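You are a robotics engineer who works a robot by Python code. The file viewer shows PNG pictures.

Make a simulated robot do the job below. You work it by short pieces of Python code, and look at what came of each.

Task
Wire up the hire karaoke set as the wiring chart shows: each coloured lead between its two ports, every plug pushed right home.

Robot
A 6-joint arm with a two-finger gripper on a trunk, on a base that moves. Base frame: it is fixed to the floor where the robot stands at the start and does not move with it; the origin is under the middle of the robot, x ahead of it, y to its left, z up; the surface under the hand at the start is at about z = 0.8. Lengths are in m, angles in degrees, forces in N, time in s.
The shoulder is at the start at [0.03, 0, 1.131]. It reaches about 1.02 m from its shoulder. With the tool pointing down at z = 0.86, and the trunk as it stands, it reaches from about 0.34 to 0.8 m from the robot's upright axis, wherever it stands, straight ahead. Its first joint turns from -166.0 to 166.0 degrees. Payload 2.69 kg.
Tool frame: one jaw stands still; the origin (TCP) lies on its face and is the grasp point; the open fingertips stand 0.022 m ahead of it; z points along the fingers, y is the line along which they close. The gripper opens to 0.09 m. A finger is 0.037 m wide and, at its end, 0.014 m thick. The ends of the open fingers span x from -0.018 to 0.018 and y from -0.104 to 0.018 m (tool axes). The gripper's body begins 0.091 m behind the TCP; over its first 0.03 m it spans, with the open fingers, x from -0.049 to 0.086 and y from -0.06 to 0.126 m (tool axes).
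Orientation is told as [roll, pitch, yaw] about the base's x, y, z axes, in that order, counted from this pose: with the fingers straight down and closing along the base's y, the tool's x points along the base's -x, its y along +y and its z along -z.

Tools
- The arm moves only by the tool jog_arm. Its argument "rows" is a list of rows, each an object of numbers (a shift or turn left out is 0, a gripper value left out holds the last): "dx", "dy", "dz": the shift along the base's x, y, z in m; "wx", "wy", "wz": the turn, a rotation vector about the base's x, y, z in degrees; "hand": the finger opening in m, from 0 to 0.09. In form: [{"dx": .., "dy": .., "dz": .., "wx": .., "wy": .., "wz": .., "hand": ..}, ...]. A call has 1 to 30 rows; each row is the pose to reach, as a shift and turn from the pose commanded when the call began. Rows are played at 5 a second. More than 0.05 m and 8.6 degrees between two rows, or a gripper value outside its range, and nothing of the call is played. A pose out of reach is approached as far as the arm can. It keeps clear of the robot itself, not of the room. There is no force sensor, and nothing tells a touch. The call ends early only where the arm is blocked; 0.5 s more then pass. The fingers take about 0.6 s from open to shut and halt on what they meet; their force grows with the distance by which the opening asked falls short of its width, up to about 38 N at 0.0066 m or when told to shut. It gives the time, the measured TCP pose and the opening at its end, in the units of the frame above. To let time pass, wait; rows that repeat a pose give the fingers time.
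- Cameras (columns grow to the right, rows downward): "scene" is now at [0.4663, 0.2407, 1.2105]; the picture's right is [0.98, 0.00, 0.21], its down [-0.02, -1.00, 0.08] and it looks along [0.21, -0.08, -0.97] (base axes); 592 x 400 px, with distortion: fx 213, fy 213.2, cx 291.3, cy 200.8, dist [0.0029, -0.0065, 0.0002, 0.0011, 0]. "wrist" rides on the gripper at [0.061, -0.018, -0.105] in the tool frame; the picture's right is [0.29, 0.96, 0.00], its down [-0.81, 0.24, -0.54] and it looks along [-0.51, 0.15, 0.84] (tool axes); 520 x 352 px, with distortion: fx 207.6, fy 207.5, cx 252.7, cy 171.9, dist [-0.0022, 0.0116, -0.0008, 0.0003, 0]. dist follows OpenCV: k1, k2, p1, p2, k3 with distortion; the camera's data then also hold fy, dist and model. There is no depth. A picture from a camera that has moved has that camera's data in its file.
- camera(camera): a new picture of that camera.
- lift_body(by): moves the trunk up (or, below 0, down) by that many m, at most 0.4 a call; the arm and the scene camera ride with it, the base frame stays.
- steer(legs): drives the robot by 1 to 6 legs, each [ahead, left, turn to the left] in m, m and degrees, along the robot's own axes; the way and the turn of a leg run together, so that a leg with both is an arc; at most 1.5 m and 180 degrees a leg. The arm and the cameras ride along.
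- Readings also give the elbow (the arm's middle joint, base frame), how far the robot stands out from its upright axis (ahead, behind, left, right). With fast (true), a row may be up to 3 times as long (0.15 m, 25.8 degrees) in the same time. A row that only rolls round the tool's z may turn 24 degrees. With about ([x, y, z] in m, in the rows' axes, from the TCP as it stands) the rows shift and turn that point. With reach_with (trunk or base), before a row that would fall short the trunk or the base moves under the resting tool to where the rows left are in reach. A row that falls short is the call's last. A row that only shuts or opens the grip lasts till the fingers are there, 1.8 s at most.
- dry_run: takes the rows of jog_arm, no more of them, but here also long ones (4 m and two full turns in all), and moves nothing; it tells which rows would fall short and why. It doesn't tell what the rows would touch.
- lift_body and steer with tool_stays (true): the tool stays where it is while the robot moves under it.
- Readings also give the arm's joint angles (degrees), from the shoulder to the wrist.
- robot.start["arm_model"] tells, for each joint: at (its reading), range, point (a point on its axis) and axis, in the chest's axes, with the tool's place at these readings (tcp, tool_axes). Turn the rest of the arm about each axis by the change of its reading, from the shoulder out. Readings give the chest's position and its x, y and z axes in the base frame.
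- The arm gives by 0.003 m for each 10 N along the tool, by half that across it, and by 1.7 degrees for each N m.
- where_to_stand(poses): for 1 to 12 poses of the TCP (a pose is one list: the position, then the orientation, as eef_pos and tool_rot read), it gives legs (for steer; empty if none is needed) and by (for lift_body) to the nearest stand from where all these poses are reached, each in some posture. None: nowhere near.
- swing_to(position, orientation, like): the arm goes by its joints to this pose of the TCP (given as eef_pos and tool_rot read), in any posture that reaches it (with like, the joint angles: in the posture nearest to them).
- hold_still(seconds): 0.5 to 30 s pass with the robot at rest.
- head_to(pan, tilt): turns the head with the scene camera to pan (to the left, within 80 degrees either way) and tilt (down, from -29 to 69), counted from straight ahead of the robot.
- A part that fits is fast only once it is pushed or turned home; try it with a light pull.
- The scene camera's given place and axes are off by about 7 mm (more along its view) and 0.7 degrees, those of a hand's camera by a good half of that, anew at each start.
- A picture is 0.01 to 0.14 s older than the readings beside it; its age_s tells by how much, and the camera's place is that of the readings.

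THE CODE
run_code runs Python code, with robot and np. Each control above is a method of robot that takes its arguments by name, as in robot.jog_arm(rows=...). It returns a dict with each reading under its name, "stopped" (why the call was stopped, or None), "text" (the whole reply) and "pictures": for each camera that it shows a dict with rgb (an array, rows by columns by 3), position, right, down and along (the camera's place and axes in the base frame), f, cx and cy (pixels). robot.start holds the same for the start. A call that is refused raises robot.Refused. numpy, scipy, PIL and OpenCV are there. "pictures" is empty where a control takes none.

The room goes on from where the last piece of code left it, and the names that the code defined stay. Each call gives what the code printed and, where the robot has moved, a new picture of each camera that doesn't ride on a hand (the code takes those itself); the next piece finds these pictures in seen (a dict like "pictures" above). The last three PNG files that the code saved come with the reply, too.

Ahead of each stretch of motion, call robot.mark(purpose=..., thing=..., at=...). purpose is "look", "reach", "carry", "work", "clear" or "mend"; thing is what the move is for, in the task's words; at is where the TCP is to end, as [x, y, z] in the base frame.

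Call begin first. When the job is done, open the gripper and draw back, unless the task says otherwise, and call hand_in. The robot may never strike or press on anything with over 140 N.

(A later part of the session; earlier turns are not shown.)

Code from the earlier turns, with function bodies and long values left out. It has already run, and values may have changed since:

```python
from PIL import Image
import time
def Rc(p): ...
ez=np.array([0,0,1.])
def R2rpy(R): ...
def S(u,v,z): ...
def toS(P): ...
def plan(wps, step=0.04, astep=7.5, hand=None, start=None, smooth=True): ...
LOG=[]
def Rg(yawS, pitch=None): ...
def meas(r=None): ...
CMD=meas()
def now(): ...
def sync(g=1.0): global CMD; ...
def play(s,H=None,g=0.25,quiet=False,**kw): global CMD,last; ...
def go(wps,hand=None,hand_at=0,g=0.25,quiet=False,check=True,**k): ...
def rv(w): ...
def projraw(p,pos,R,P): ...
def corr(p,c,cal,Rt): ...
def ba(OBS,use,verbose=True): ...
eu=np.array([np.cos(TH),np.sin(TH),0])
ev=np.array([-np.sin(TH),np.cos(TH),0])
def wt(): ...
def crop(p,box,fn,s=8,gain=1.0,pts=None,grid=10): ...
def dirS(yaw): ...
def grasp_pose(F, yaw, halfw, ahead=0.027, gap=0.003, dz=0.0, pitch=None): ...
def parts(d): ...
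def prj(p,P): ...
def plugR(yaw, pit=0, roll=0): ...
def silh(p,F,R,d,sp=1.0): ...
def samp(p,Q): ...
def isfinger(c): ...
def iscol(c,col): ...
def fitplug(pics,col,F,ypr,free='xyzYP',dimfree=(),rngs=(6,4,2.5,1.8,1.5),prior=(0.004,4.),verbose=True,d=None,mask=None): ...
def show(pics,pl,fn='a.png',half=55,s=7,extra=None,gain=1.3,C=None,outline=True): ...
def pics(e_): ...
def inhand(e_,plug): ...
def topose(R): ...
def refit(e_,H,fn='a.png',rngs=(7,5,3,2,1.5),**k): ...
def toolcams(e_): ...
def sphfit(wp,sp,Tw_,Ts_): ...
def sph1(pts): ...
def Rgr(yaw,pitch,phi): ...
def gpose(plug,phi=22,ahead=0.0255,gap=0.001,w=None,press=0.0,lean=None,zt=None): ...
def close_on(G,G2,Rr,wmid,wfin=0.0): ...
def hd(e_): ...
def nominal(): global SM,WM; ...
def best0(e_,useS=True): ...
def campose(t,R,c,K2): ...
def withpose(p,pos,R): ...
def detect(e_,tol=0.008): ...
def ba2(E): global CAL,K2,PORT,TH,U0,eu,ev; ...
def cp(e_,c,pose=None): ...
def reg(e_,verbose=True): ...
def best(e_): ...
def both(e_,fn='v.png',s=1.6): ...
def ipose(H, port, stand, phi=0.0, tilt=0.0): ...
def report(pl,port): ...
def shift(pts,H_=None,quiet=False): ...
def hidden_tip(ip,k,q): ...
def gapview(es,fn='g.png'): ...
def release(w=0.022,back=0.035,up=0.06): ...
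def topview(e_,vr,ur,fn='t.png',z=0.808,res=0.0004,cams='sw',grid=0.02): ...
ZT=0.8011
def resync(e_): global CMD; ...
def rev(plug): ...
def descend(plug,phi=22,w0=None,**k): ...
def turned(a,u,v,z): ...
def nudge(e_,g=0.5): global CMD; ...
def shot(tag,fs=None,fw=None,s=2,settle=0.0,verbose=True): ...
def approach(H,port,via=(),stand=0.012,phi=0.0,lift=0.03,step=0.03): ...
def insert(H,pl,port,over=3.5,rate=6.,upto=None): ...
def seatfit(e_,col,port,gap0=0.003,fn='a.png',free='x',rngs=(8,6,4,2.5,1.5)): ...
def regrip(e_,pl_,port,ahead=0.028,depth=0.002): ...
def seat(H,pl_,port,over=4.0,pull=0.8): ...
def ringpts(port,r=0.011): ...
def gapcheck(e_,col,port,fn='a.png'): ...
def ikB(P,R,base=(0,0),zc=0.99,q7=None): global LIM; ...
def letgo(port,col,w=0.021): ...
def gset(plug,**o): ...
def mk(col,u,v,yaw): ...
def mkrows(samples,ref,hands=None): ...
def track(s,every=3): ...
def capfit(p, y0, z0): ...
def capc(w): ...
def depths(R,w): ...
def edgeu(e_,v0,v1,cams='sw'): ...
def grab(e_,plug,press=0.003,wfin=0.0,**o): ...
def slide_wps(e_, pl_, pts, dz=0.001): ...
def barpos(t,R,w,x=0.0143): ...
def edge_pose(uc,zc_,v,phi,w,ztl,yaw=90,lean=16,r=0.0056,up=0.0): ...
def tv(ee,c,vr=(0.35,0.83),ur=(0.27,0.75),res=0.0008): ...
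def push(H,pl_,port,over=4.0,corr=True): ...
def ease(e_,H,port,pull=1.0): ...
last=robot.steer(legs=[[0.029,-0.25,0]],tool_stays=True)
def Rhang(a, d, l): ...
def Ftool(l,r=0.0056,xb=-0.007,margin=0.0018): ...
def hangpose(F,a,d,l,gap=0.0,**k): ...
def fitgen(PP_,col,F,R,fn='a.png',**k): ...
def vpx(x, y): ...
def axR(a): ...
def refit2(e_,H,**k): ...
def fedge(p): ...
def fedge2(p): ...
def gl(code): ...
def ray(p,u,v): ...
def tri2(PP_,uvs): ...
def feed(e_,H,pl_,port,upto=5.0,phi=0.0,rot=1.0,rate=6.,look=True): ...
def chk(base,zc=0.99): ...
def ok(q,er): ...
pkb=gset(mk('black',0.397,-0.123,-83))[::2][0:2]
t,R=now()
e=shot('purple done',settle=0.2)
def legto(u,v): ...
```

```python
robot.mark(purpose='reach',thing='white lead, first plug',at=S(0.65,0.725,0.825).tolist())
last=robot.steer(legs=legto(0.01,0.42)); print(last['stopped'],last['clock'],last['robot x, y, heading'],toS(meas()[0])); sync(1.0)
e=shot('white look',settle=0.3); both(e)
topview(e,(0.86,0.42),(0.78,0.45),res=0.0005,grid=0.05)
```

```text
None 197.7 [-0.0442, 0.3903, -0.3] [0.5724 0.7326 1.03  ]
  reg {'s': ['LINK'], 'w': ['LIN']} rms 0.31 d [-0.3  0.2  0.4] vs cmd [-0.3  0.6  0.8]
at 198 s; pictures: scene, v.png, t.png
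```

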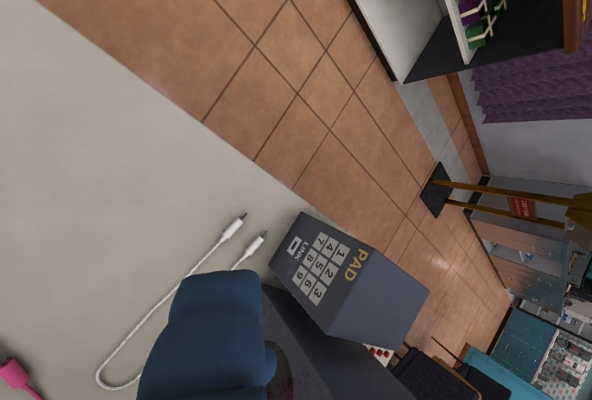

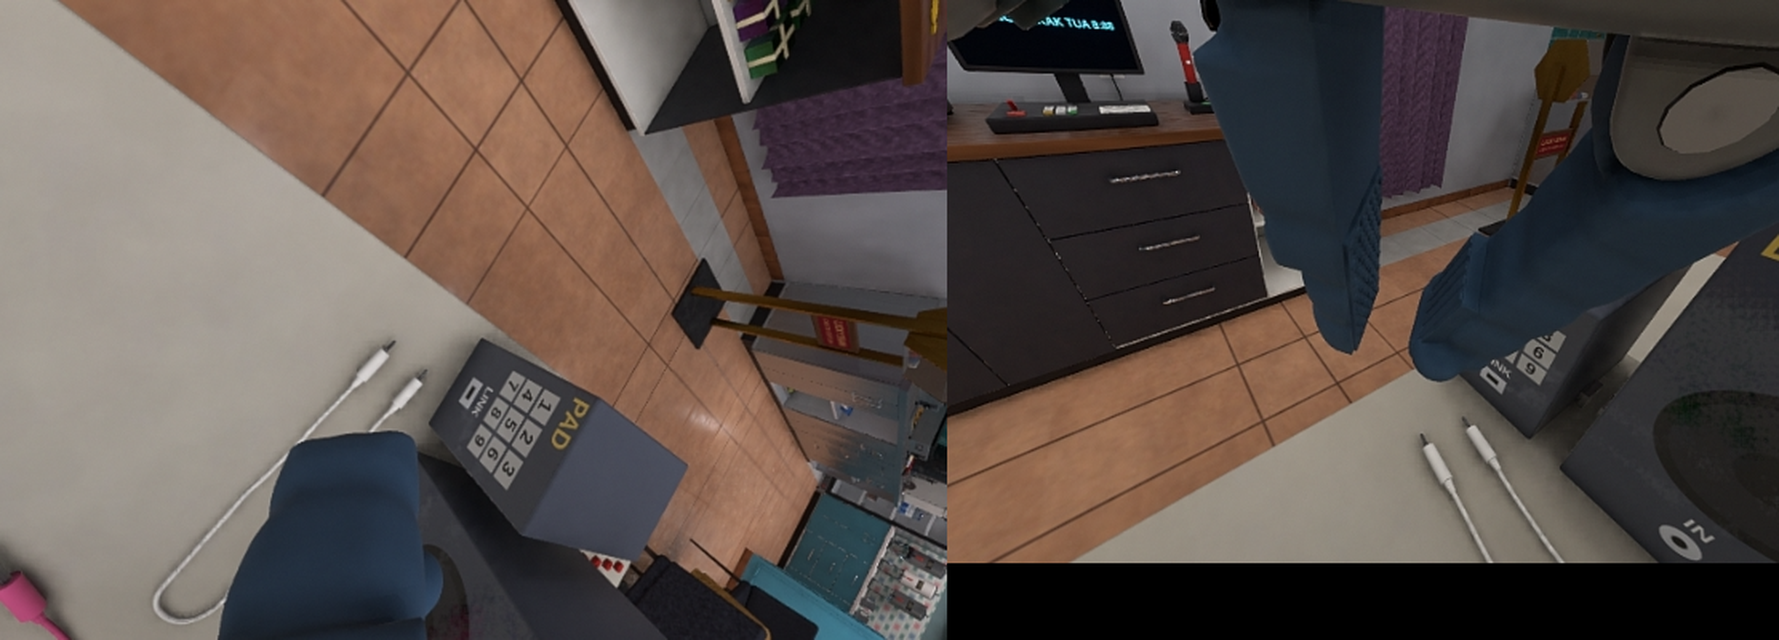

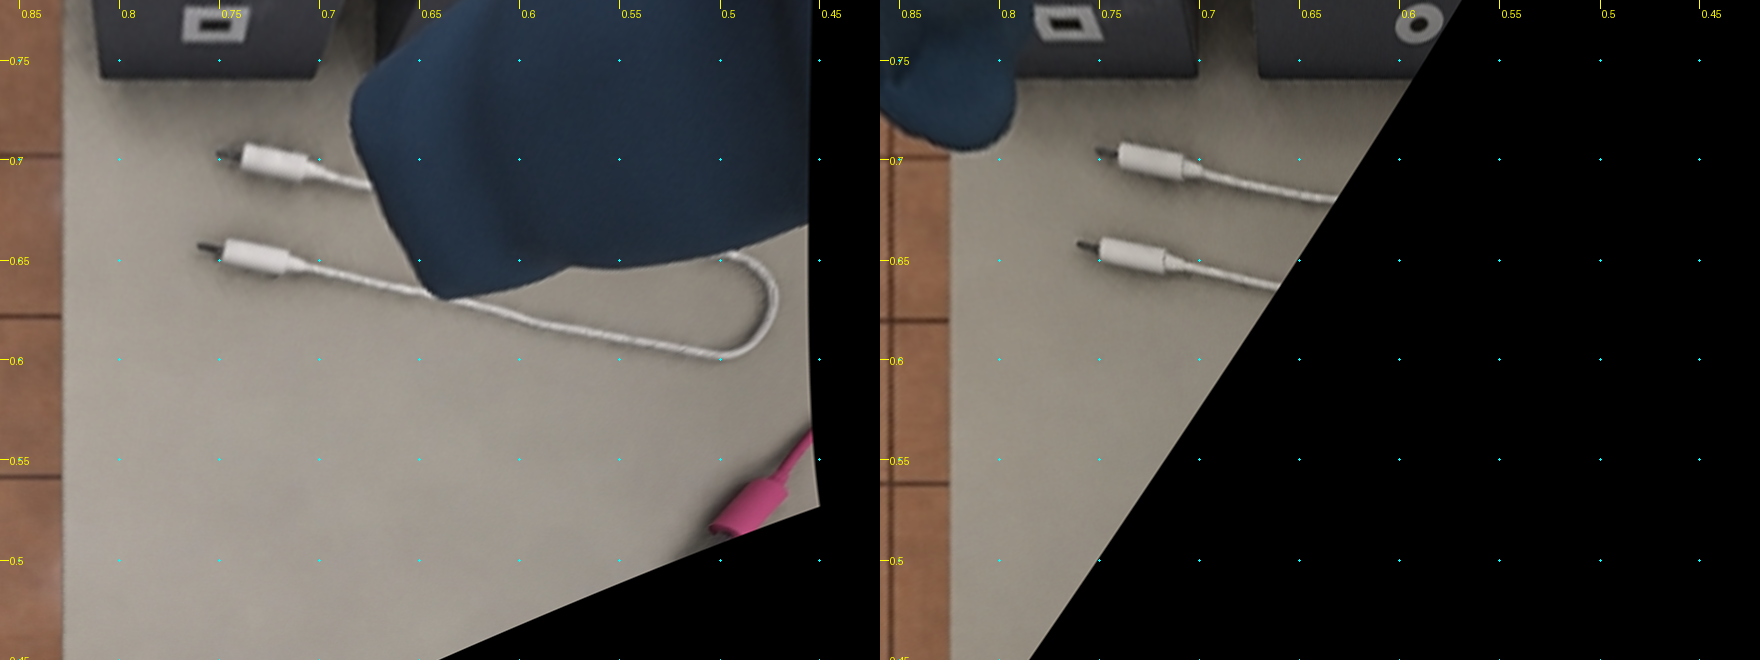

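```python
p0=mk('white',0.6545,0.7485,79)
pl=fitplug(pics(e),'white',p0['F'],p0['ypr'],free='xyzY',rngs=(3,2,1.5)); show(pics(e),pl,half=30,s=12)
def edgev(e_,u0,u1,cams='sw',vr=(0.812,0.845)):
    out=[]
    for c in cams:
        p=cp(e_,c); vs=np.arange(vr[1],vr[0],-0.0002); o=[]
        for u in np.arange(u0,u1,0.005):
            P=u*eu+vs[:,None]*ev+ZT*ez; Q=(P-p['position'])@Rc(p)
            if Q[:,2].min()<0.02: continue
            uv=prj(p,P); Hh,Ww=p['rgb'].shape[:2]
            if uv.min()<2 or uv[:,0].max()>Ww-3 or uv[:,1].max()>Hh-3: continue
            cc=samp(p,uv); gm=np.linalg.norm(cc[6:]-cc[:-6],axis=1); m=gm.argmax(); a=cc[min(m+22,len(cc)-1)]; b=cc[max(m-16,0)]
            if gm[m]>8 and a.min()>70 and 0.8<a[2]/a[0]<0.98 and not isfinger(b): o.append((u,vs[m+3]))
        o=np.array(o)
        if len(o): print('left edge',c,len(o),'v %.4f sd %.4f u %.3f..%.3f'%(np.median(o[:,1]),o[:,1].std(),o[:,0].min(),o[:,0].max()))
edgev(e,0.45,0.68)
def cage(col,u,v,yaw,phi=22,w=0.0095,lean=4,off=0.001,ahead=0.024,zt=0.802,up=0.0):
    return gpose(mk(col,u,v,yaw),phi,ahead,off,w,-up,lean,zt)
u0_,v0_=toS(pl['F'])[:2]; y0=pl['ypr'][0]
C0=cage('white',u0_,v0_,y0,10,0.020,off=0.007); print(toS(C0[0]),np.array(depths(C0[1],0.02))*1000)
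s=plan([(C0[0]+S(-0.005,0,0.05),C0[1]),C0]); track(s,3)
wps=[cage('white',u0_-0.03,v0_+0.003,y0-4,13,0.017,off=0.006),cage('white',0.595,0.775,55,22),cage('white',0.575,0.812,15),cage('white',0.57,0.821,0)]
s2=plan(wps,step=0.015,astep=6,start=C0); print(len(s2)); track(s2,3)
```

```text
white F [0.6565 0.7483 0.805 ] ypr [79.5  0.   0. ] tip [0.6589 0.7616 0.805 ] {} n [(46, 16), (54, 15)] med 0.18
left edge s 47 v 0.8296 sd 0.0002 u 0.450..0.680
left edge w 47 v 0.8290 sd 0.0003 u 0.450..0.680
[0.6423 0.7265 0.823 ] [21.0124 20.7285]
0 [0.578 0.732 1.016] [-36.  25.   0.  86.  11.  52. -20.] 0.0
3 [0.609 0.729 0.942] [-33.  39.   0.  74.  12.  63. -41.] 0.0
6 [0.637 0.727 0.862] [-32.  54.   0.  58.  10.  73. -56.] 0.0
8 [0.642 0.726 0.823] [-32.  57.   0.  58.  10.  71. -57.] 0.0
17
0 [0.635 0.727 0.823] [-33.  56.   0.  59.  10.  71. -56.] 0.0
3 [0.601 0.74  0.822] [-33.  53.   0.  66.  16.  69. -48.] 0.0
6 [0.578 0.76  0.822] [-33.  51.   0.  72.  24.  65. -37.] 0.0
9 [0.566 0.782 0.822] [-35.  47.   0.  79.  28.  55. -22.] 0.0
12 [0.554 0.803 0.822] [-38.  44.   0.  86.  30.  44.  -6.] 0.0
15 [0.547 0.82  0.822] [-41.  42.   0.  90.  29.  36.  11.] 0.0
16 [0.546 0.822 0.822] [-41.  42.   0.  91.  28.  35.  14.] 0.0
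at 198 s; pictures: a.png
```

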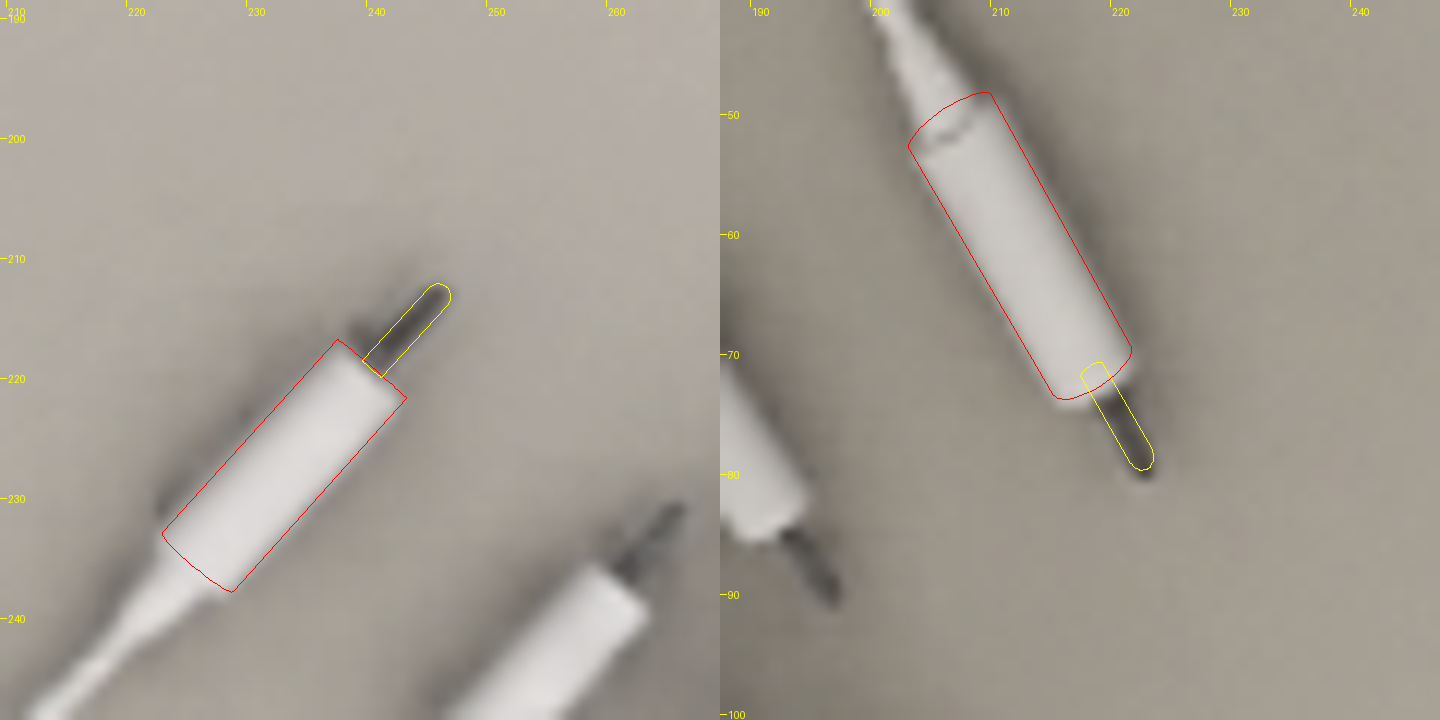

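```python
go([(C0[0]+S(-0.012,0,0.09),C0[1]),(C0[0]+S(0,0,0.028),C0[1])],hand=0.021,step=0.035,g=0)
e=shot('white hover',settle=0.3); both(e)
pl=fitplug(pics(e),'white',S(0.655,0.7485,0.8067),[79.5,0,0],free='xyzY',rngs=(5,3,2,1.5)); show(pics(e),pl,half=45,s=8)
```

```text
t 200.1 uvz [0.6444 0.7268 0.8527] err mm [2.1 0.4 1.7] aerr 0.17 w 0.0204 q [-32.6, 54.8, 0.0, 57.0, 9.4, 74.0, -56.3] zc 0.9905
  reg {'s': [], 'w': []} rms 0.00 d [0. 0. 0.] vs cmd [1.4 1.3 2.3]
white F [0.6557 0.7485 0.807 ] ypr [78.7  0.   0. ] tip [0.6584 0.7619 0.807 ] {} n [(20, 43), (61, 21)] med 0.15
at 200 s; pictures: scene, v.png, a.png
```

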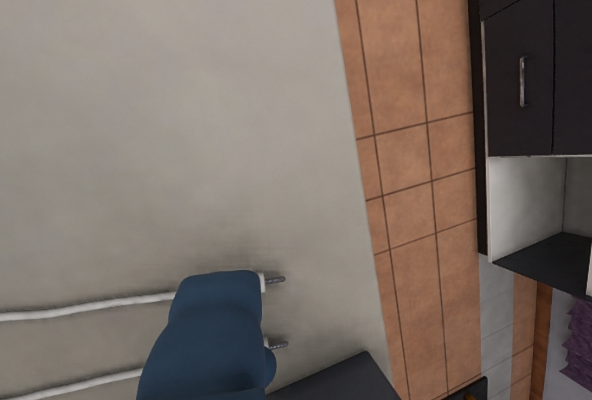

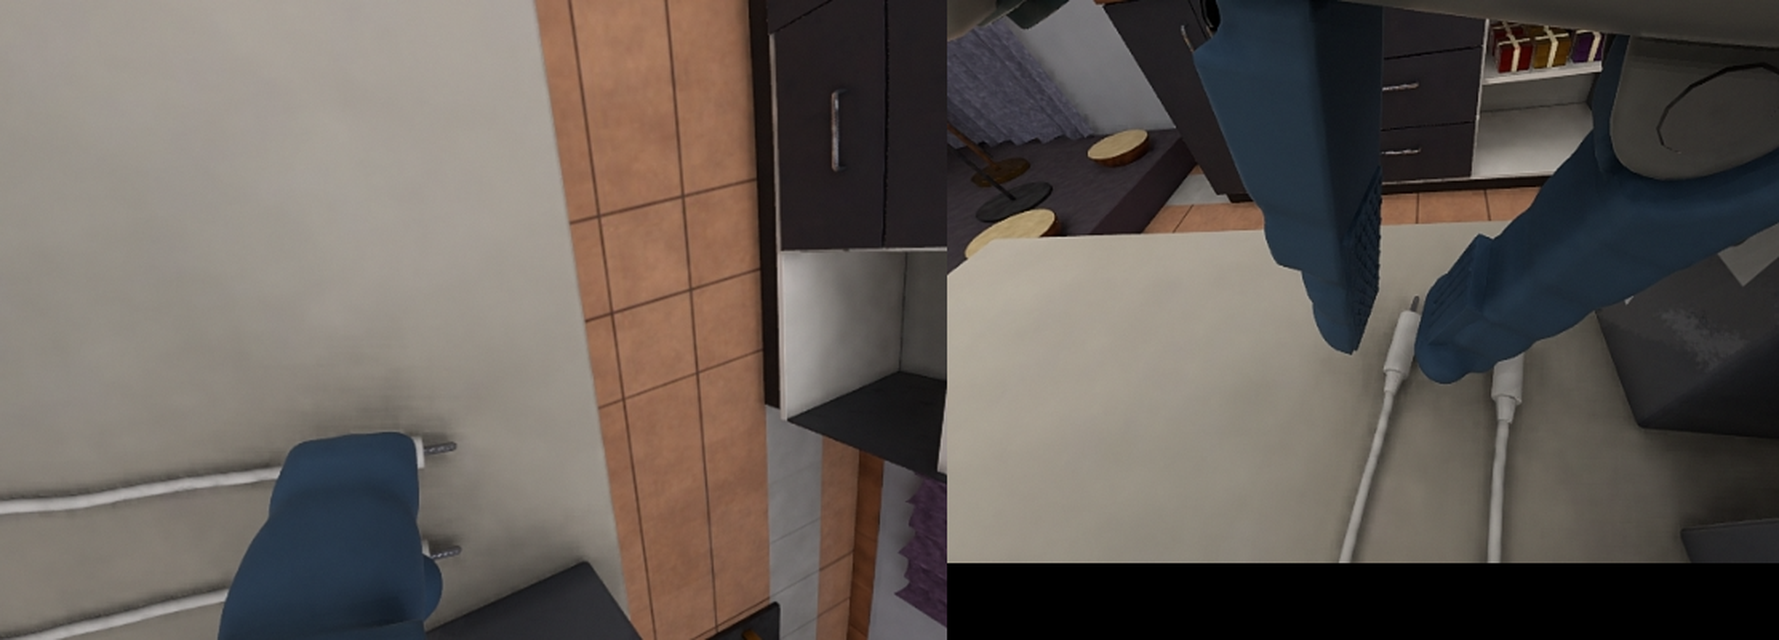

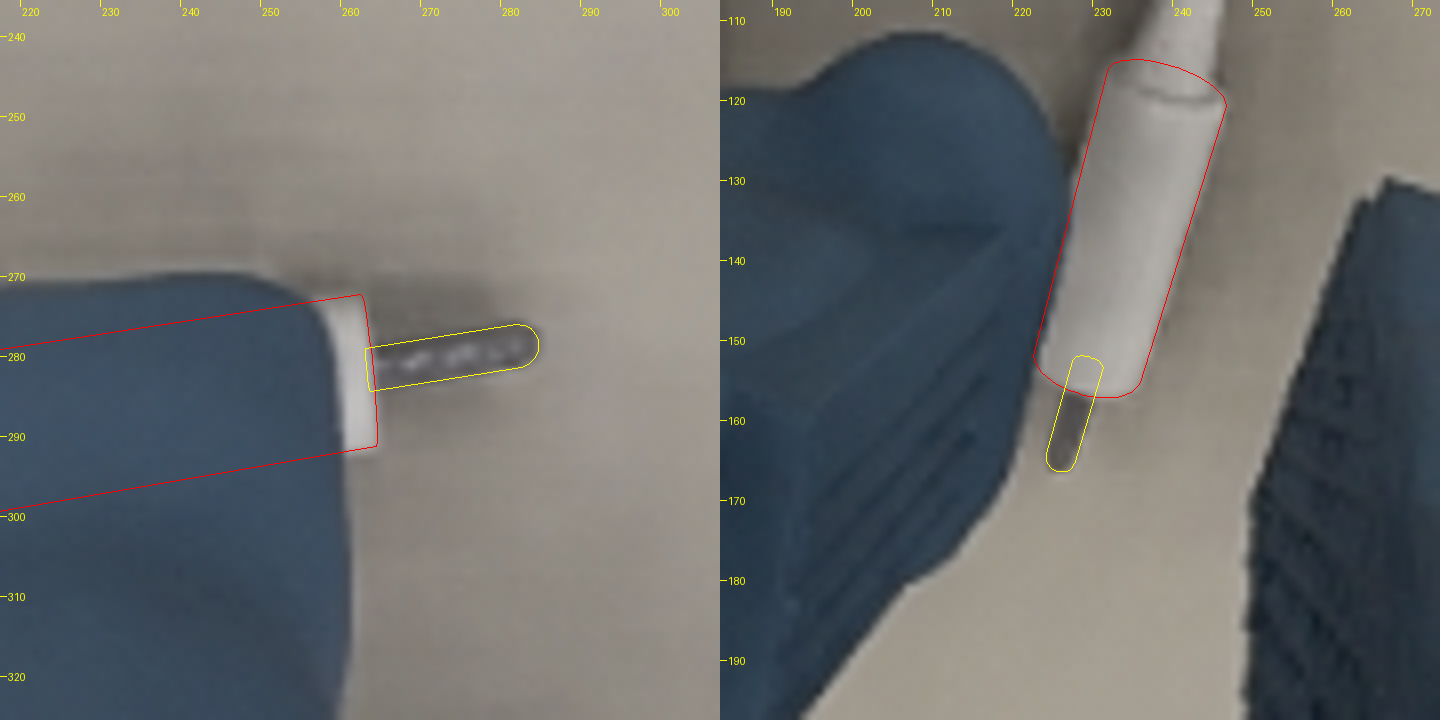

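```python
def slide_s(col,keys,step=0.015,astep=6.,lean=4,zt=0.8018,ahead=0.024,up=0.0):
    K=np.array(keys,float); L=[max(np.hypot(*(K[i+1,:2]-K[i,:2]))/step,abs(K[i+1,2]-K[i,2])/astep,abs(K[i+1,3]-K[i,3])/4,1e-3) for i in range(len(K)-1)]
    T=np.r_[0,np.cumsum(L)]; n=int(np.ceil(T[-1]+2)); w=np.ones(n); w[0]=.4; w[1]=.8; w[-1]=.3; w[-2]=.7; ts_=np.cumsum(w)/w.sum()*T[-1]; s=[]; W=[]
    for x in ts_:
        d=max(0,min(1.2,x,T[-1]-x)); xs=x+np.linspace(-d,d,5); k=np.array([np.interp(xs,T,K[:,j]).mean() for j in range(6)])
        s.append(cage(col,k[0],k[1],k[2],k[3],k[4],lean,k[5],ahead,zt,up)); W.append(float(k[4]))
    # the jaw takes steps of 3 mm or more only
    cur=K[0,4]; Ws=[]
    for w_ in W:
        if abs(w_-cur)>=0.0032 or (abs(w_-K[-1,4])<1e-5 and abs(cur-w_)>0.003): cur=w_ if abs(w_-K[-1,4])>0.0032 else float(K[-1,4])
        Ws.append(float(cur))
    return s,Ws
nudge(e,0.6)
u0_,v0_=toS(pl['F'])[:2]; y0=pl['ypr'][0]
keys=[(u0_,v0_,y0,10,0.021,0.007),(u0_-0.03,v0_+0.002,y0-3,13,0.017,0.006),(0.595,0.772,55,22,0.0095,0.001),(0.575,0.812,15,22,0.0095,0.001),(0.57,0.821,0,22,0.0095,0.001)]
C0=cage('white',*keys[0][:5],off=0.007,zt=0.8018)
s=plan([C0],step=0.014); s2,W2=slide_s('white',keys); print(np.round(W2,4))
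robot.mark(purpose='carry',thing='white plug to the table edge for a deep grip',at=s2[-1][0].tolist())
play(s+s2,[0.021]*len(s)+W2,g=0)
e=shot('white slid',settle=0.3); both(e)
pl=fitplug(pics(e),'white',S(0.57,0.821,0.807),[0,0,0],free='xyY',rngs=(10,7,5,3,2,1.5)); show(pics(e),pl,half=55,s=7)
H=inhand(e,pl); print(H['F']*1000,H['R'][:,0]); edgev(e,0.45,0.72)
```

```text
[0.021  0.021  0.0167 0.0167 0.0095 0.0095 0.0095 0.0095 0.0095 0.0095 0.0095 0.0095 0.0095 0.0095 0.0095 0.0095 0.0095]
t 204.7 uvz [0.5462 0.8203 0.8278] err mm [ 0.2 -1.9  6.3] aerr 0.91 w 0.0081 q [-41.6, 41.1, 0.0, 90.9, 26.2, 34.6, 15.8] zc 0.9912
  reg {'s': [], 'w': []} rms 0.00 d [0. 0. 0.] vs cmd [-0.  -1.6  6.1]
white F [0.5716 0.8193 0.807 ] ypr [-19.8   0.    0. ] tip [0.5843 0.8147 0.807 ] {} n [(14, 0), (7, 13)] med 0.26
[-24.0364  -8.6062  20.6888] [-0.9476 -0.3159 -0.0484]
left edge s 16 v 0.8318 sd 0.0029 u 0.460..0.635
left edge w 10 v 0.8292 sd 0.0002 u 0.625..0.710
at 205 s; pictures: scene, v.png, a.png
```

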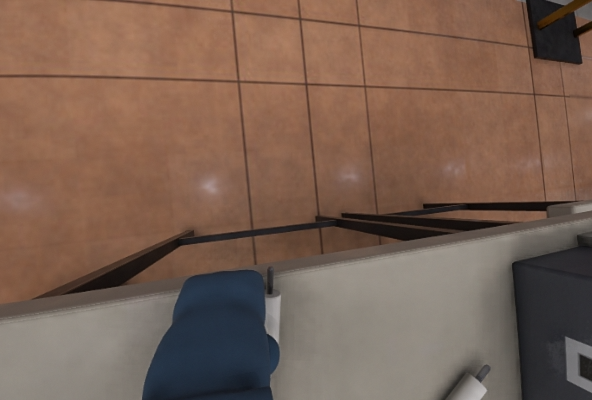

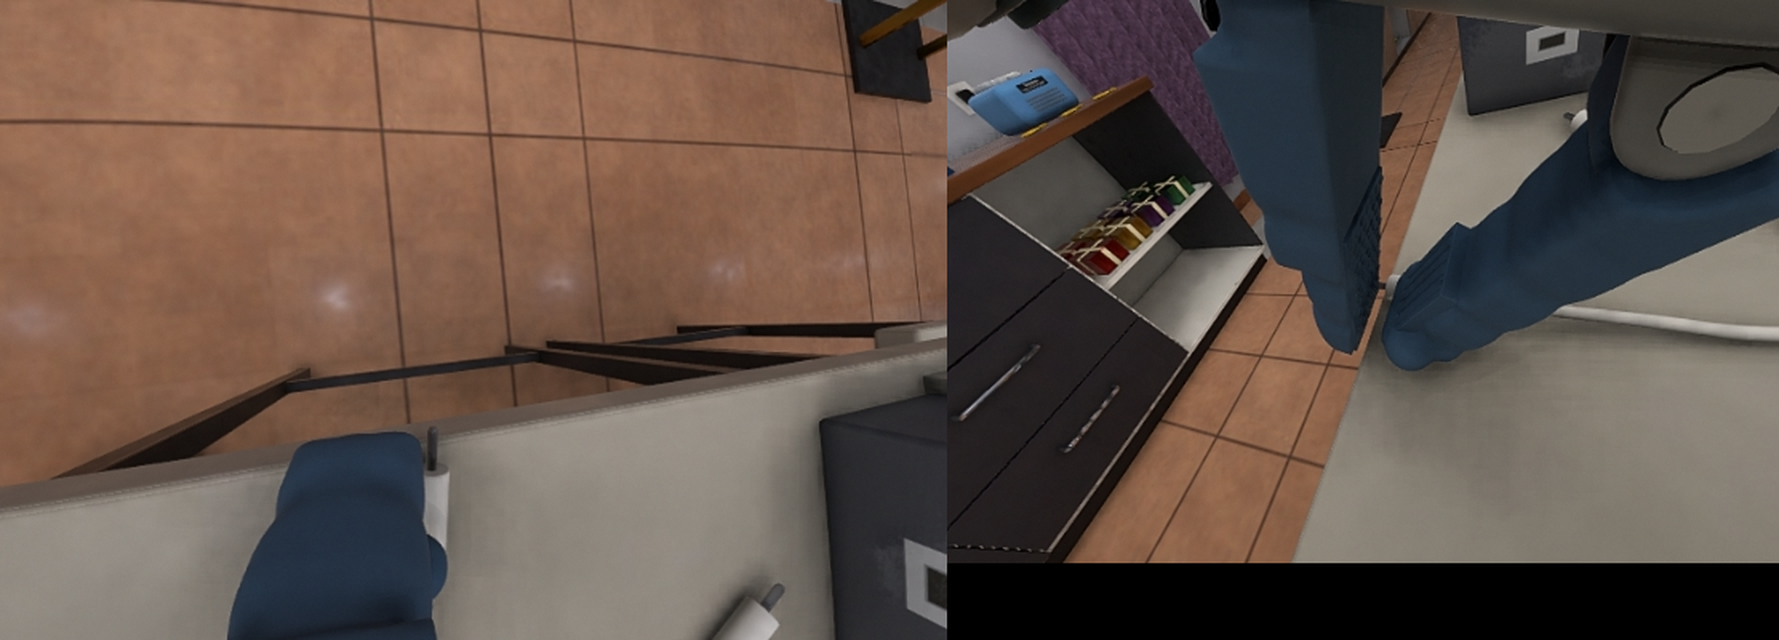

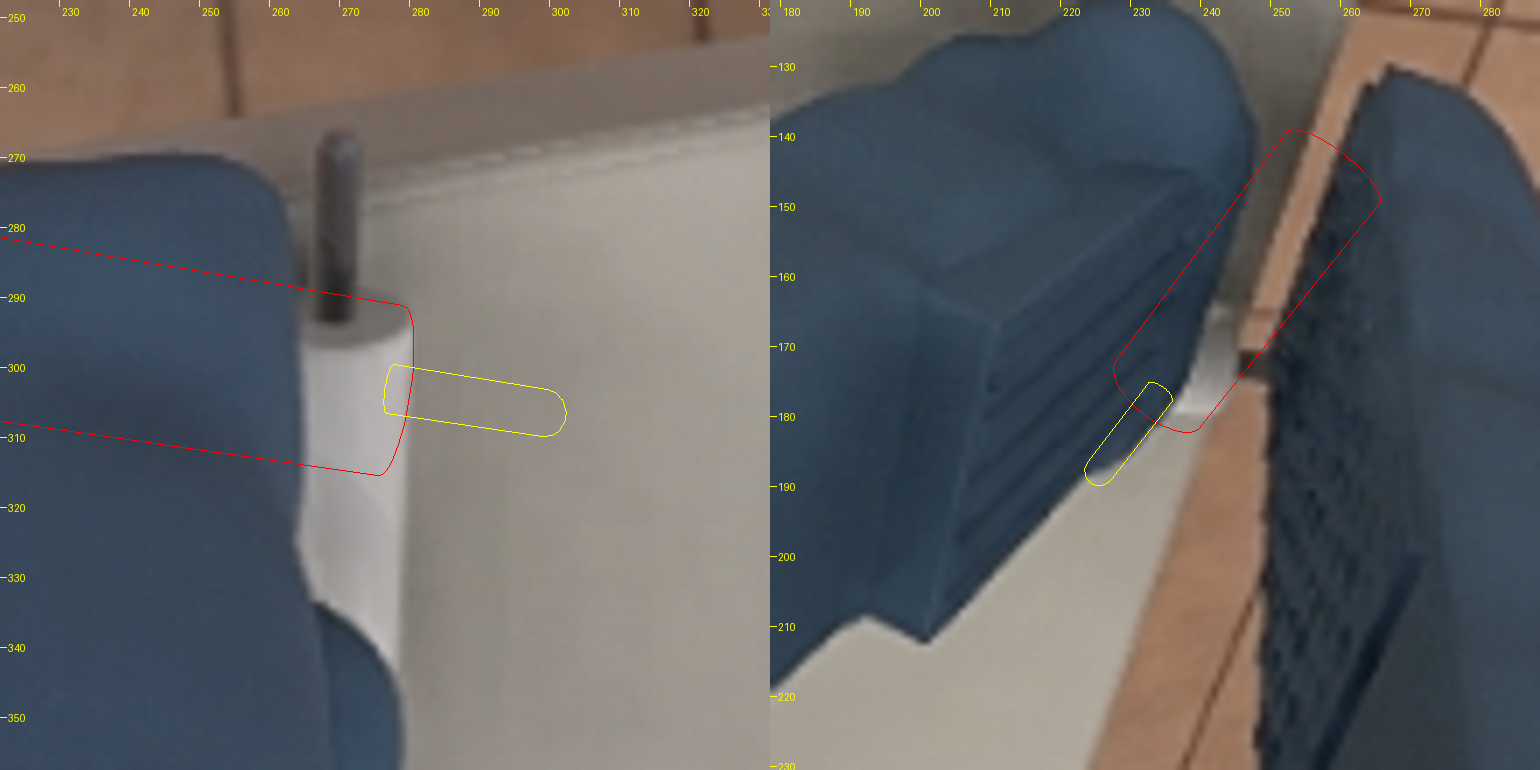

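```python
pl=fitplug(pics(e),'white',S(0.567,0.822,0.807),[85,0,0],free='xyY',rngs=(6,4,3,2,1.5)); show(pics(e),pl,half=55,s=7)
topview(e,(0.86,0.66),(0.72,0.50),res=0.0003,z=0.804,grid=0.02)
```

```text
white F [0.5678 0.8243 0.807 ] ypr [82.3  0.   0. ] tip [0.5696 0.8378 0.807 ] {} n [(49, 47), (11, 11)] med 0.19
at 205 s; pictures: a.png, t.png
```

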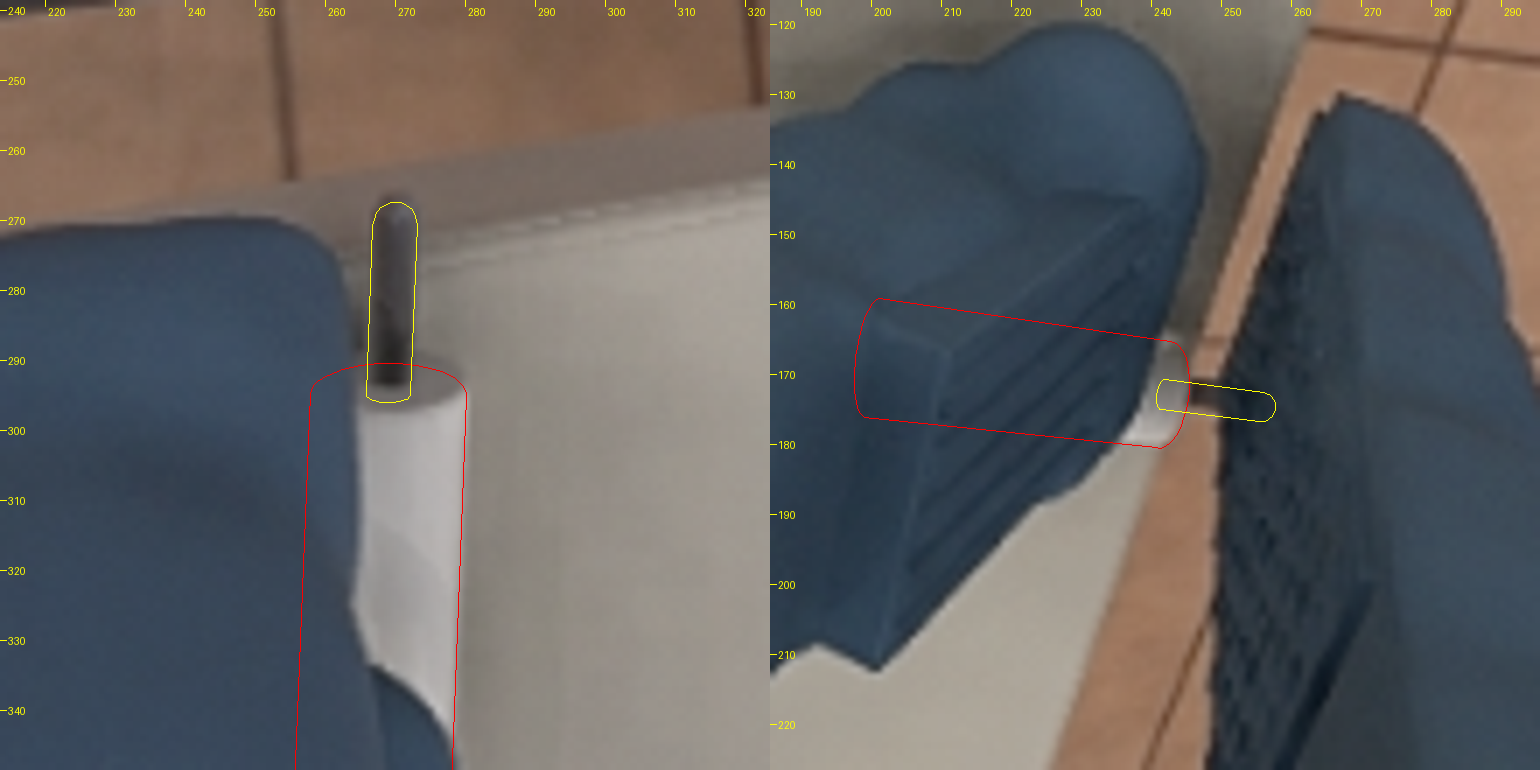

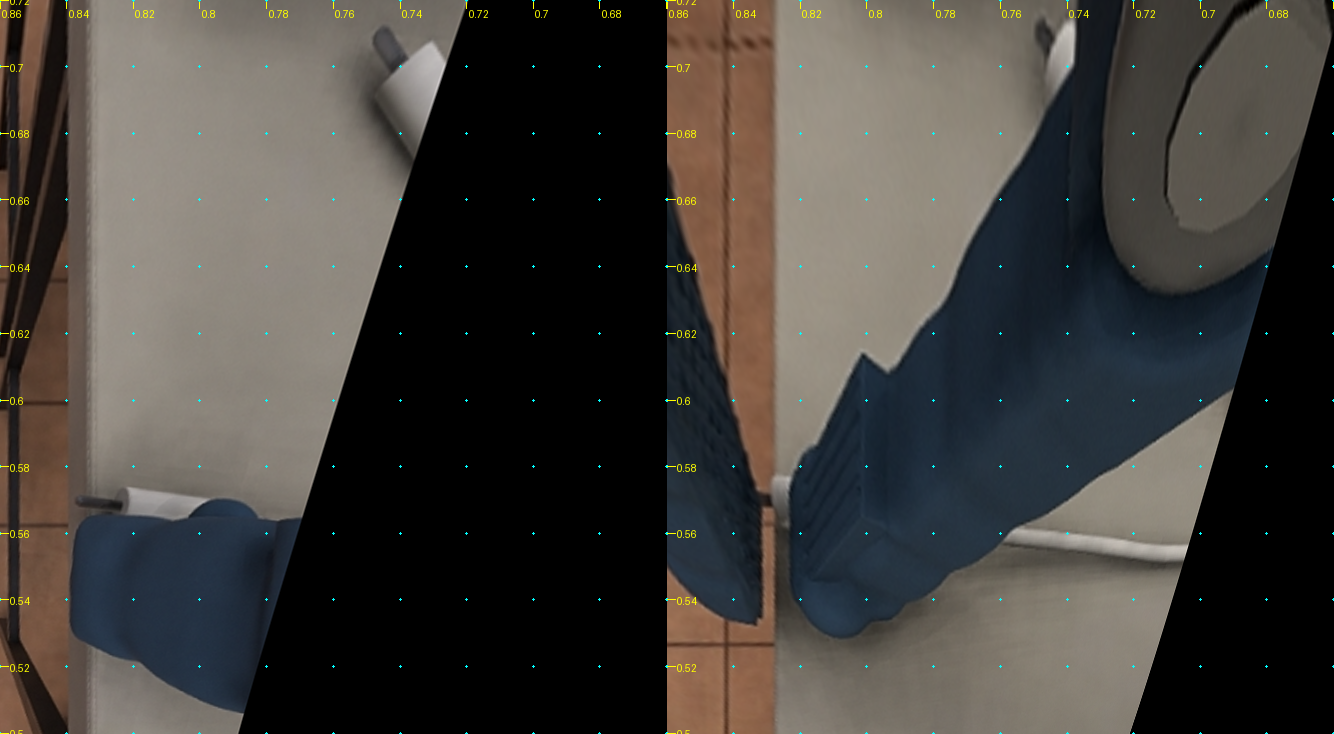

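```python
def tippose(u,v,R,z):
    P=S(u,v,z)-R@np.array([0,0.002,0.0212]); return P,R
Rp_=Rgr(-6,0,8); zp=0.8014+0.0045-0.002
A=tippose(0.5592,0.757,Rp_,zp); B=tippose(0.5645,0.8185,Rp_,zp)
t,R=now()
robot.mark(purpose='mend',thing='white plug (push it out over the edge by its lead)',at=B[0].tolist())
s=plan([(t+S(0,0,0.020),R),(A[0]+S(0,0.004,0.016),Rp_),A],step=0.016,astep=5)
s+=plan([B],step=0.014,start=A)
print(robot.dry_run(rows=mkrows(s,CMD))['text'][:200],len(s))
play(s,g=0)
e=shot('white pushed out',settle=0.3); both(e)
```

```text
every row is in reach 14
t 207.9 uvz [0.5637 0.8131 0.8258] err mm [-0.3 -0.5  1.2] aerr 0.45 w 0.0088 q [-43.4, 46.5, 0.0, 77.7, 7.1, 50.5, 38.3] zc 0.9894
  reg {'s': [], 'w': ['LINK']} rms 0.00 d [-0.1 -0.  -0.2] vs cmd [-0.6 -0.6  0.6]
at 208 s; pictures: scene, v.png
```

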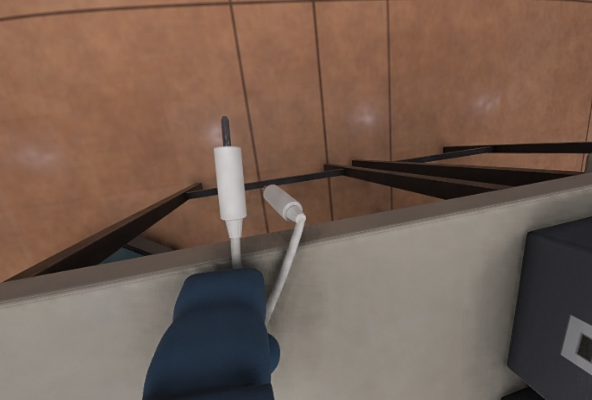

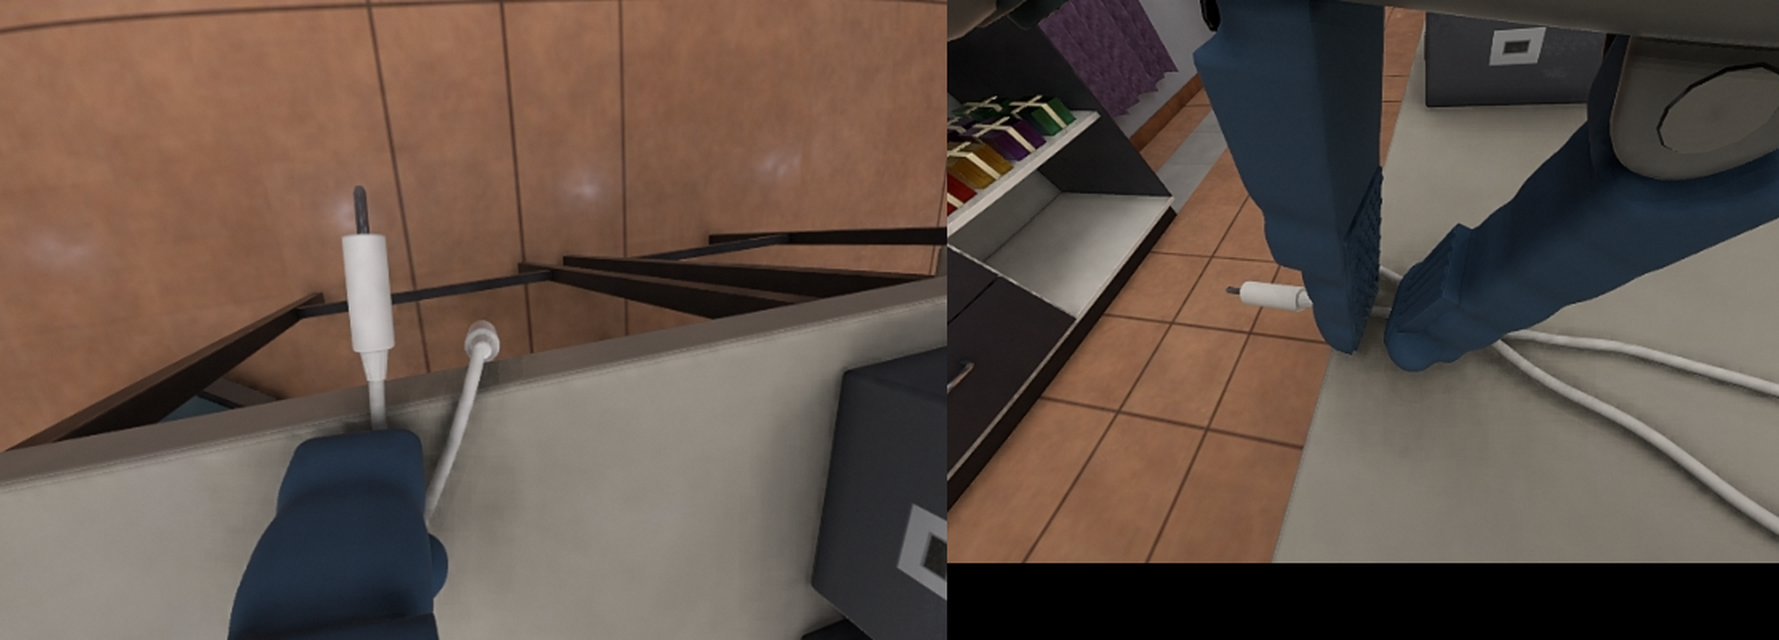

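```python
for i_ in range(3):
    time.sleep(1.0); e=shot('white held %d'%i_,verbose=False)
ims=[crop(x['s'],(190,100,340,340),None,3,1.2) for x in LOG[-4:]]
I=Image.new('RGB',(1800,720))
for i,m in enumerate(ims): I.paste(m,(450*i,0))
I.save('g.png'); both(e)
topview(e,(0.90,0.60),(0.72,0.45),res=0.0004,z=0.804,grid=0.02)
```

```text
at 215 s; pictures: g.png, v.png, t.png
```

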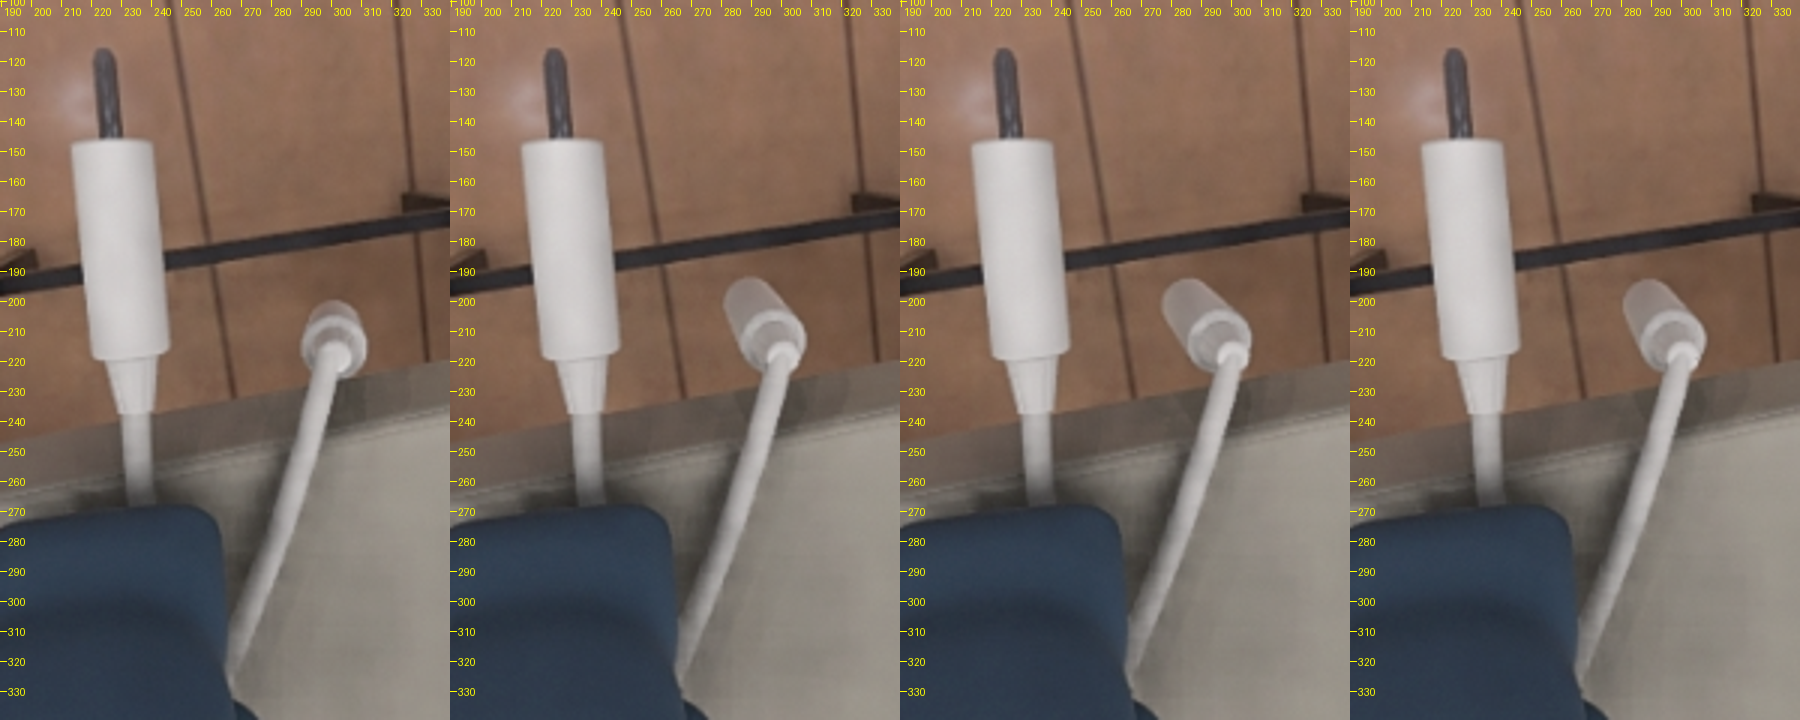

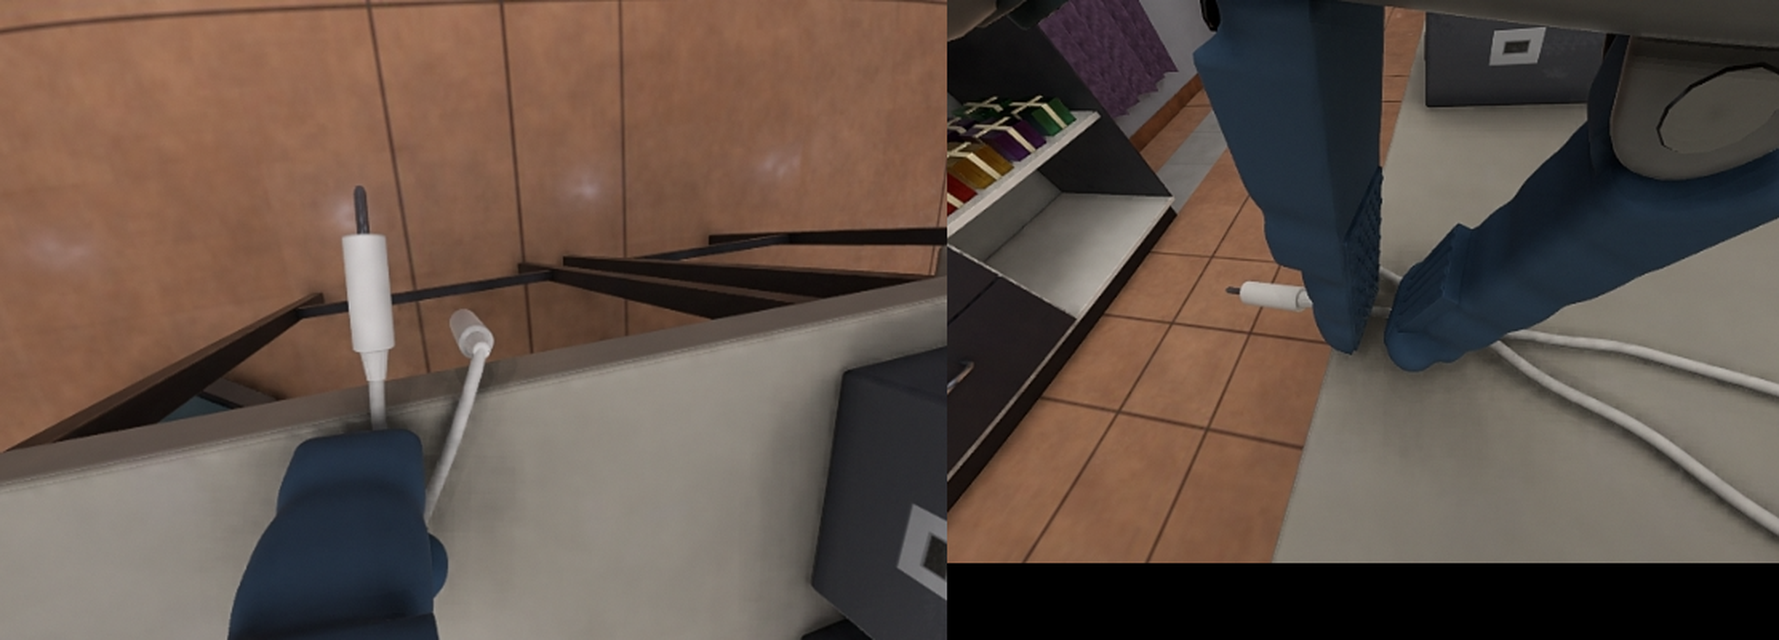

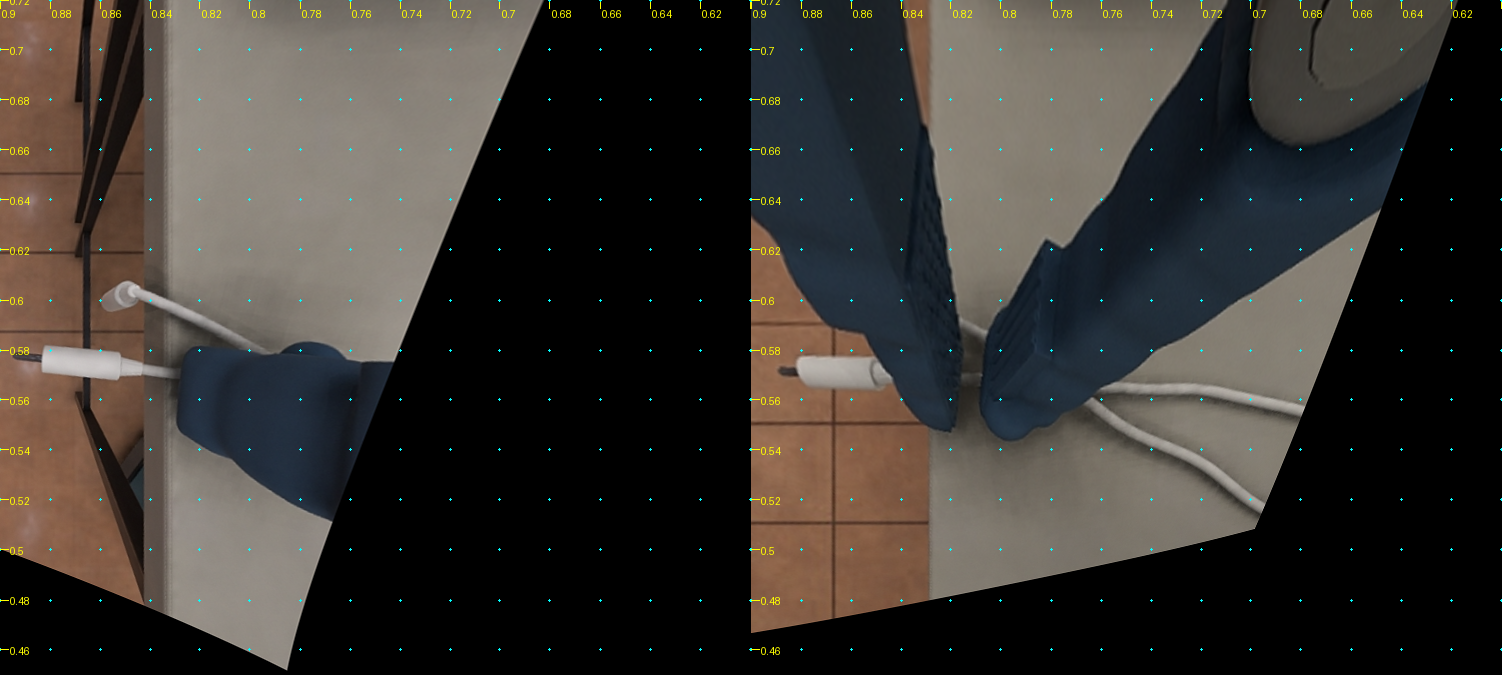

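```python
t,R=now()
robot.mark(purpose='reach',thing='white lead, first plug',at=S(0.568,0.855,0.80).tolist())
s=[(t+S(0,0,0.002),R),(t+S(0,0,0.005),R),(t+S(0,0,0.011),R)]
s+=plan([(t+S(0,0.005,0.035),Rgr(10,0,6)),(S(0.566,0.85,0.865),Rg(82,0))],step=0.02,start=s[-1])
print(robot.dry_run(rows=mkrows(s,CMD))['text'][:200],len(s))
play(s,[None]*4+[0.017]*(len(s)-4),g=0)
e=shot('white jut',settle=0.6); both(e)
```

```text
every row is in reach 17
t 218.9 uvz [0.5663 0.8508 0.8641] err mm [ 0.3  0.8 -0.9] aerr 0.22 w 0.0171 q [-47.5, 51.2, 0.0, 61.6, 0.1, 67.0, -41.4] zc 0.9908
  reg {'s': [], 'w': []} rms 0.00 d [0. 0. 0.] vs cmd [-0.1  1.1 -1.2]
at 219 s; pictures: scene, v.png
```

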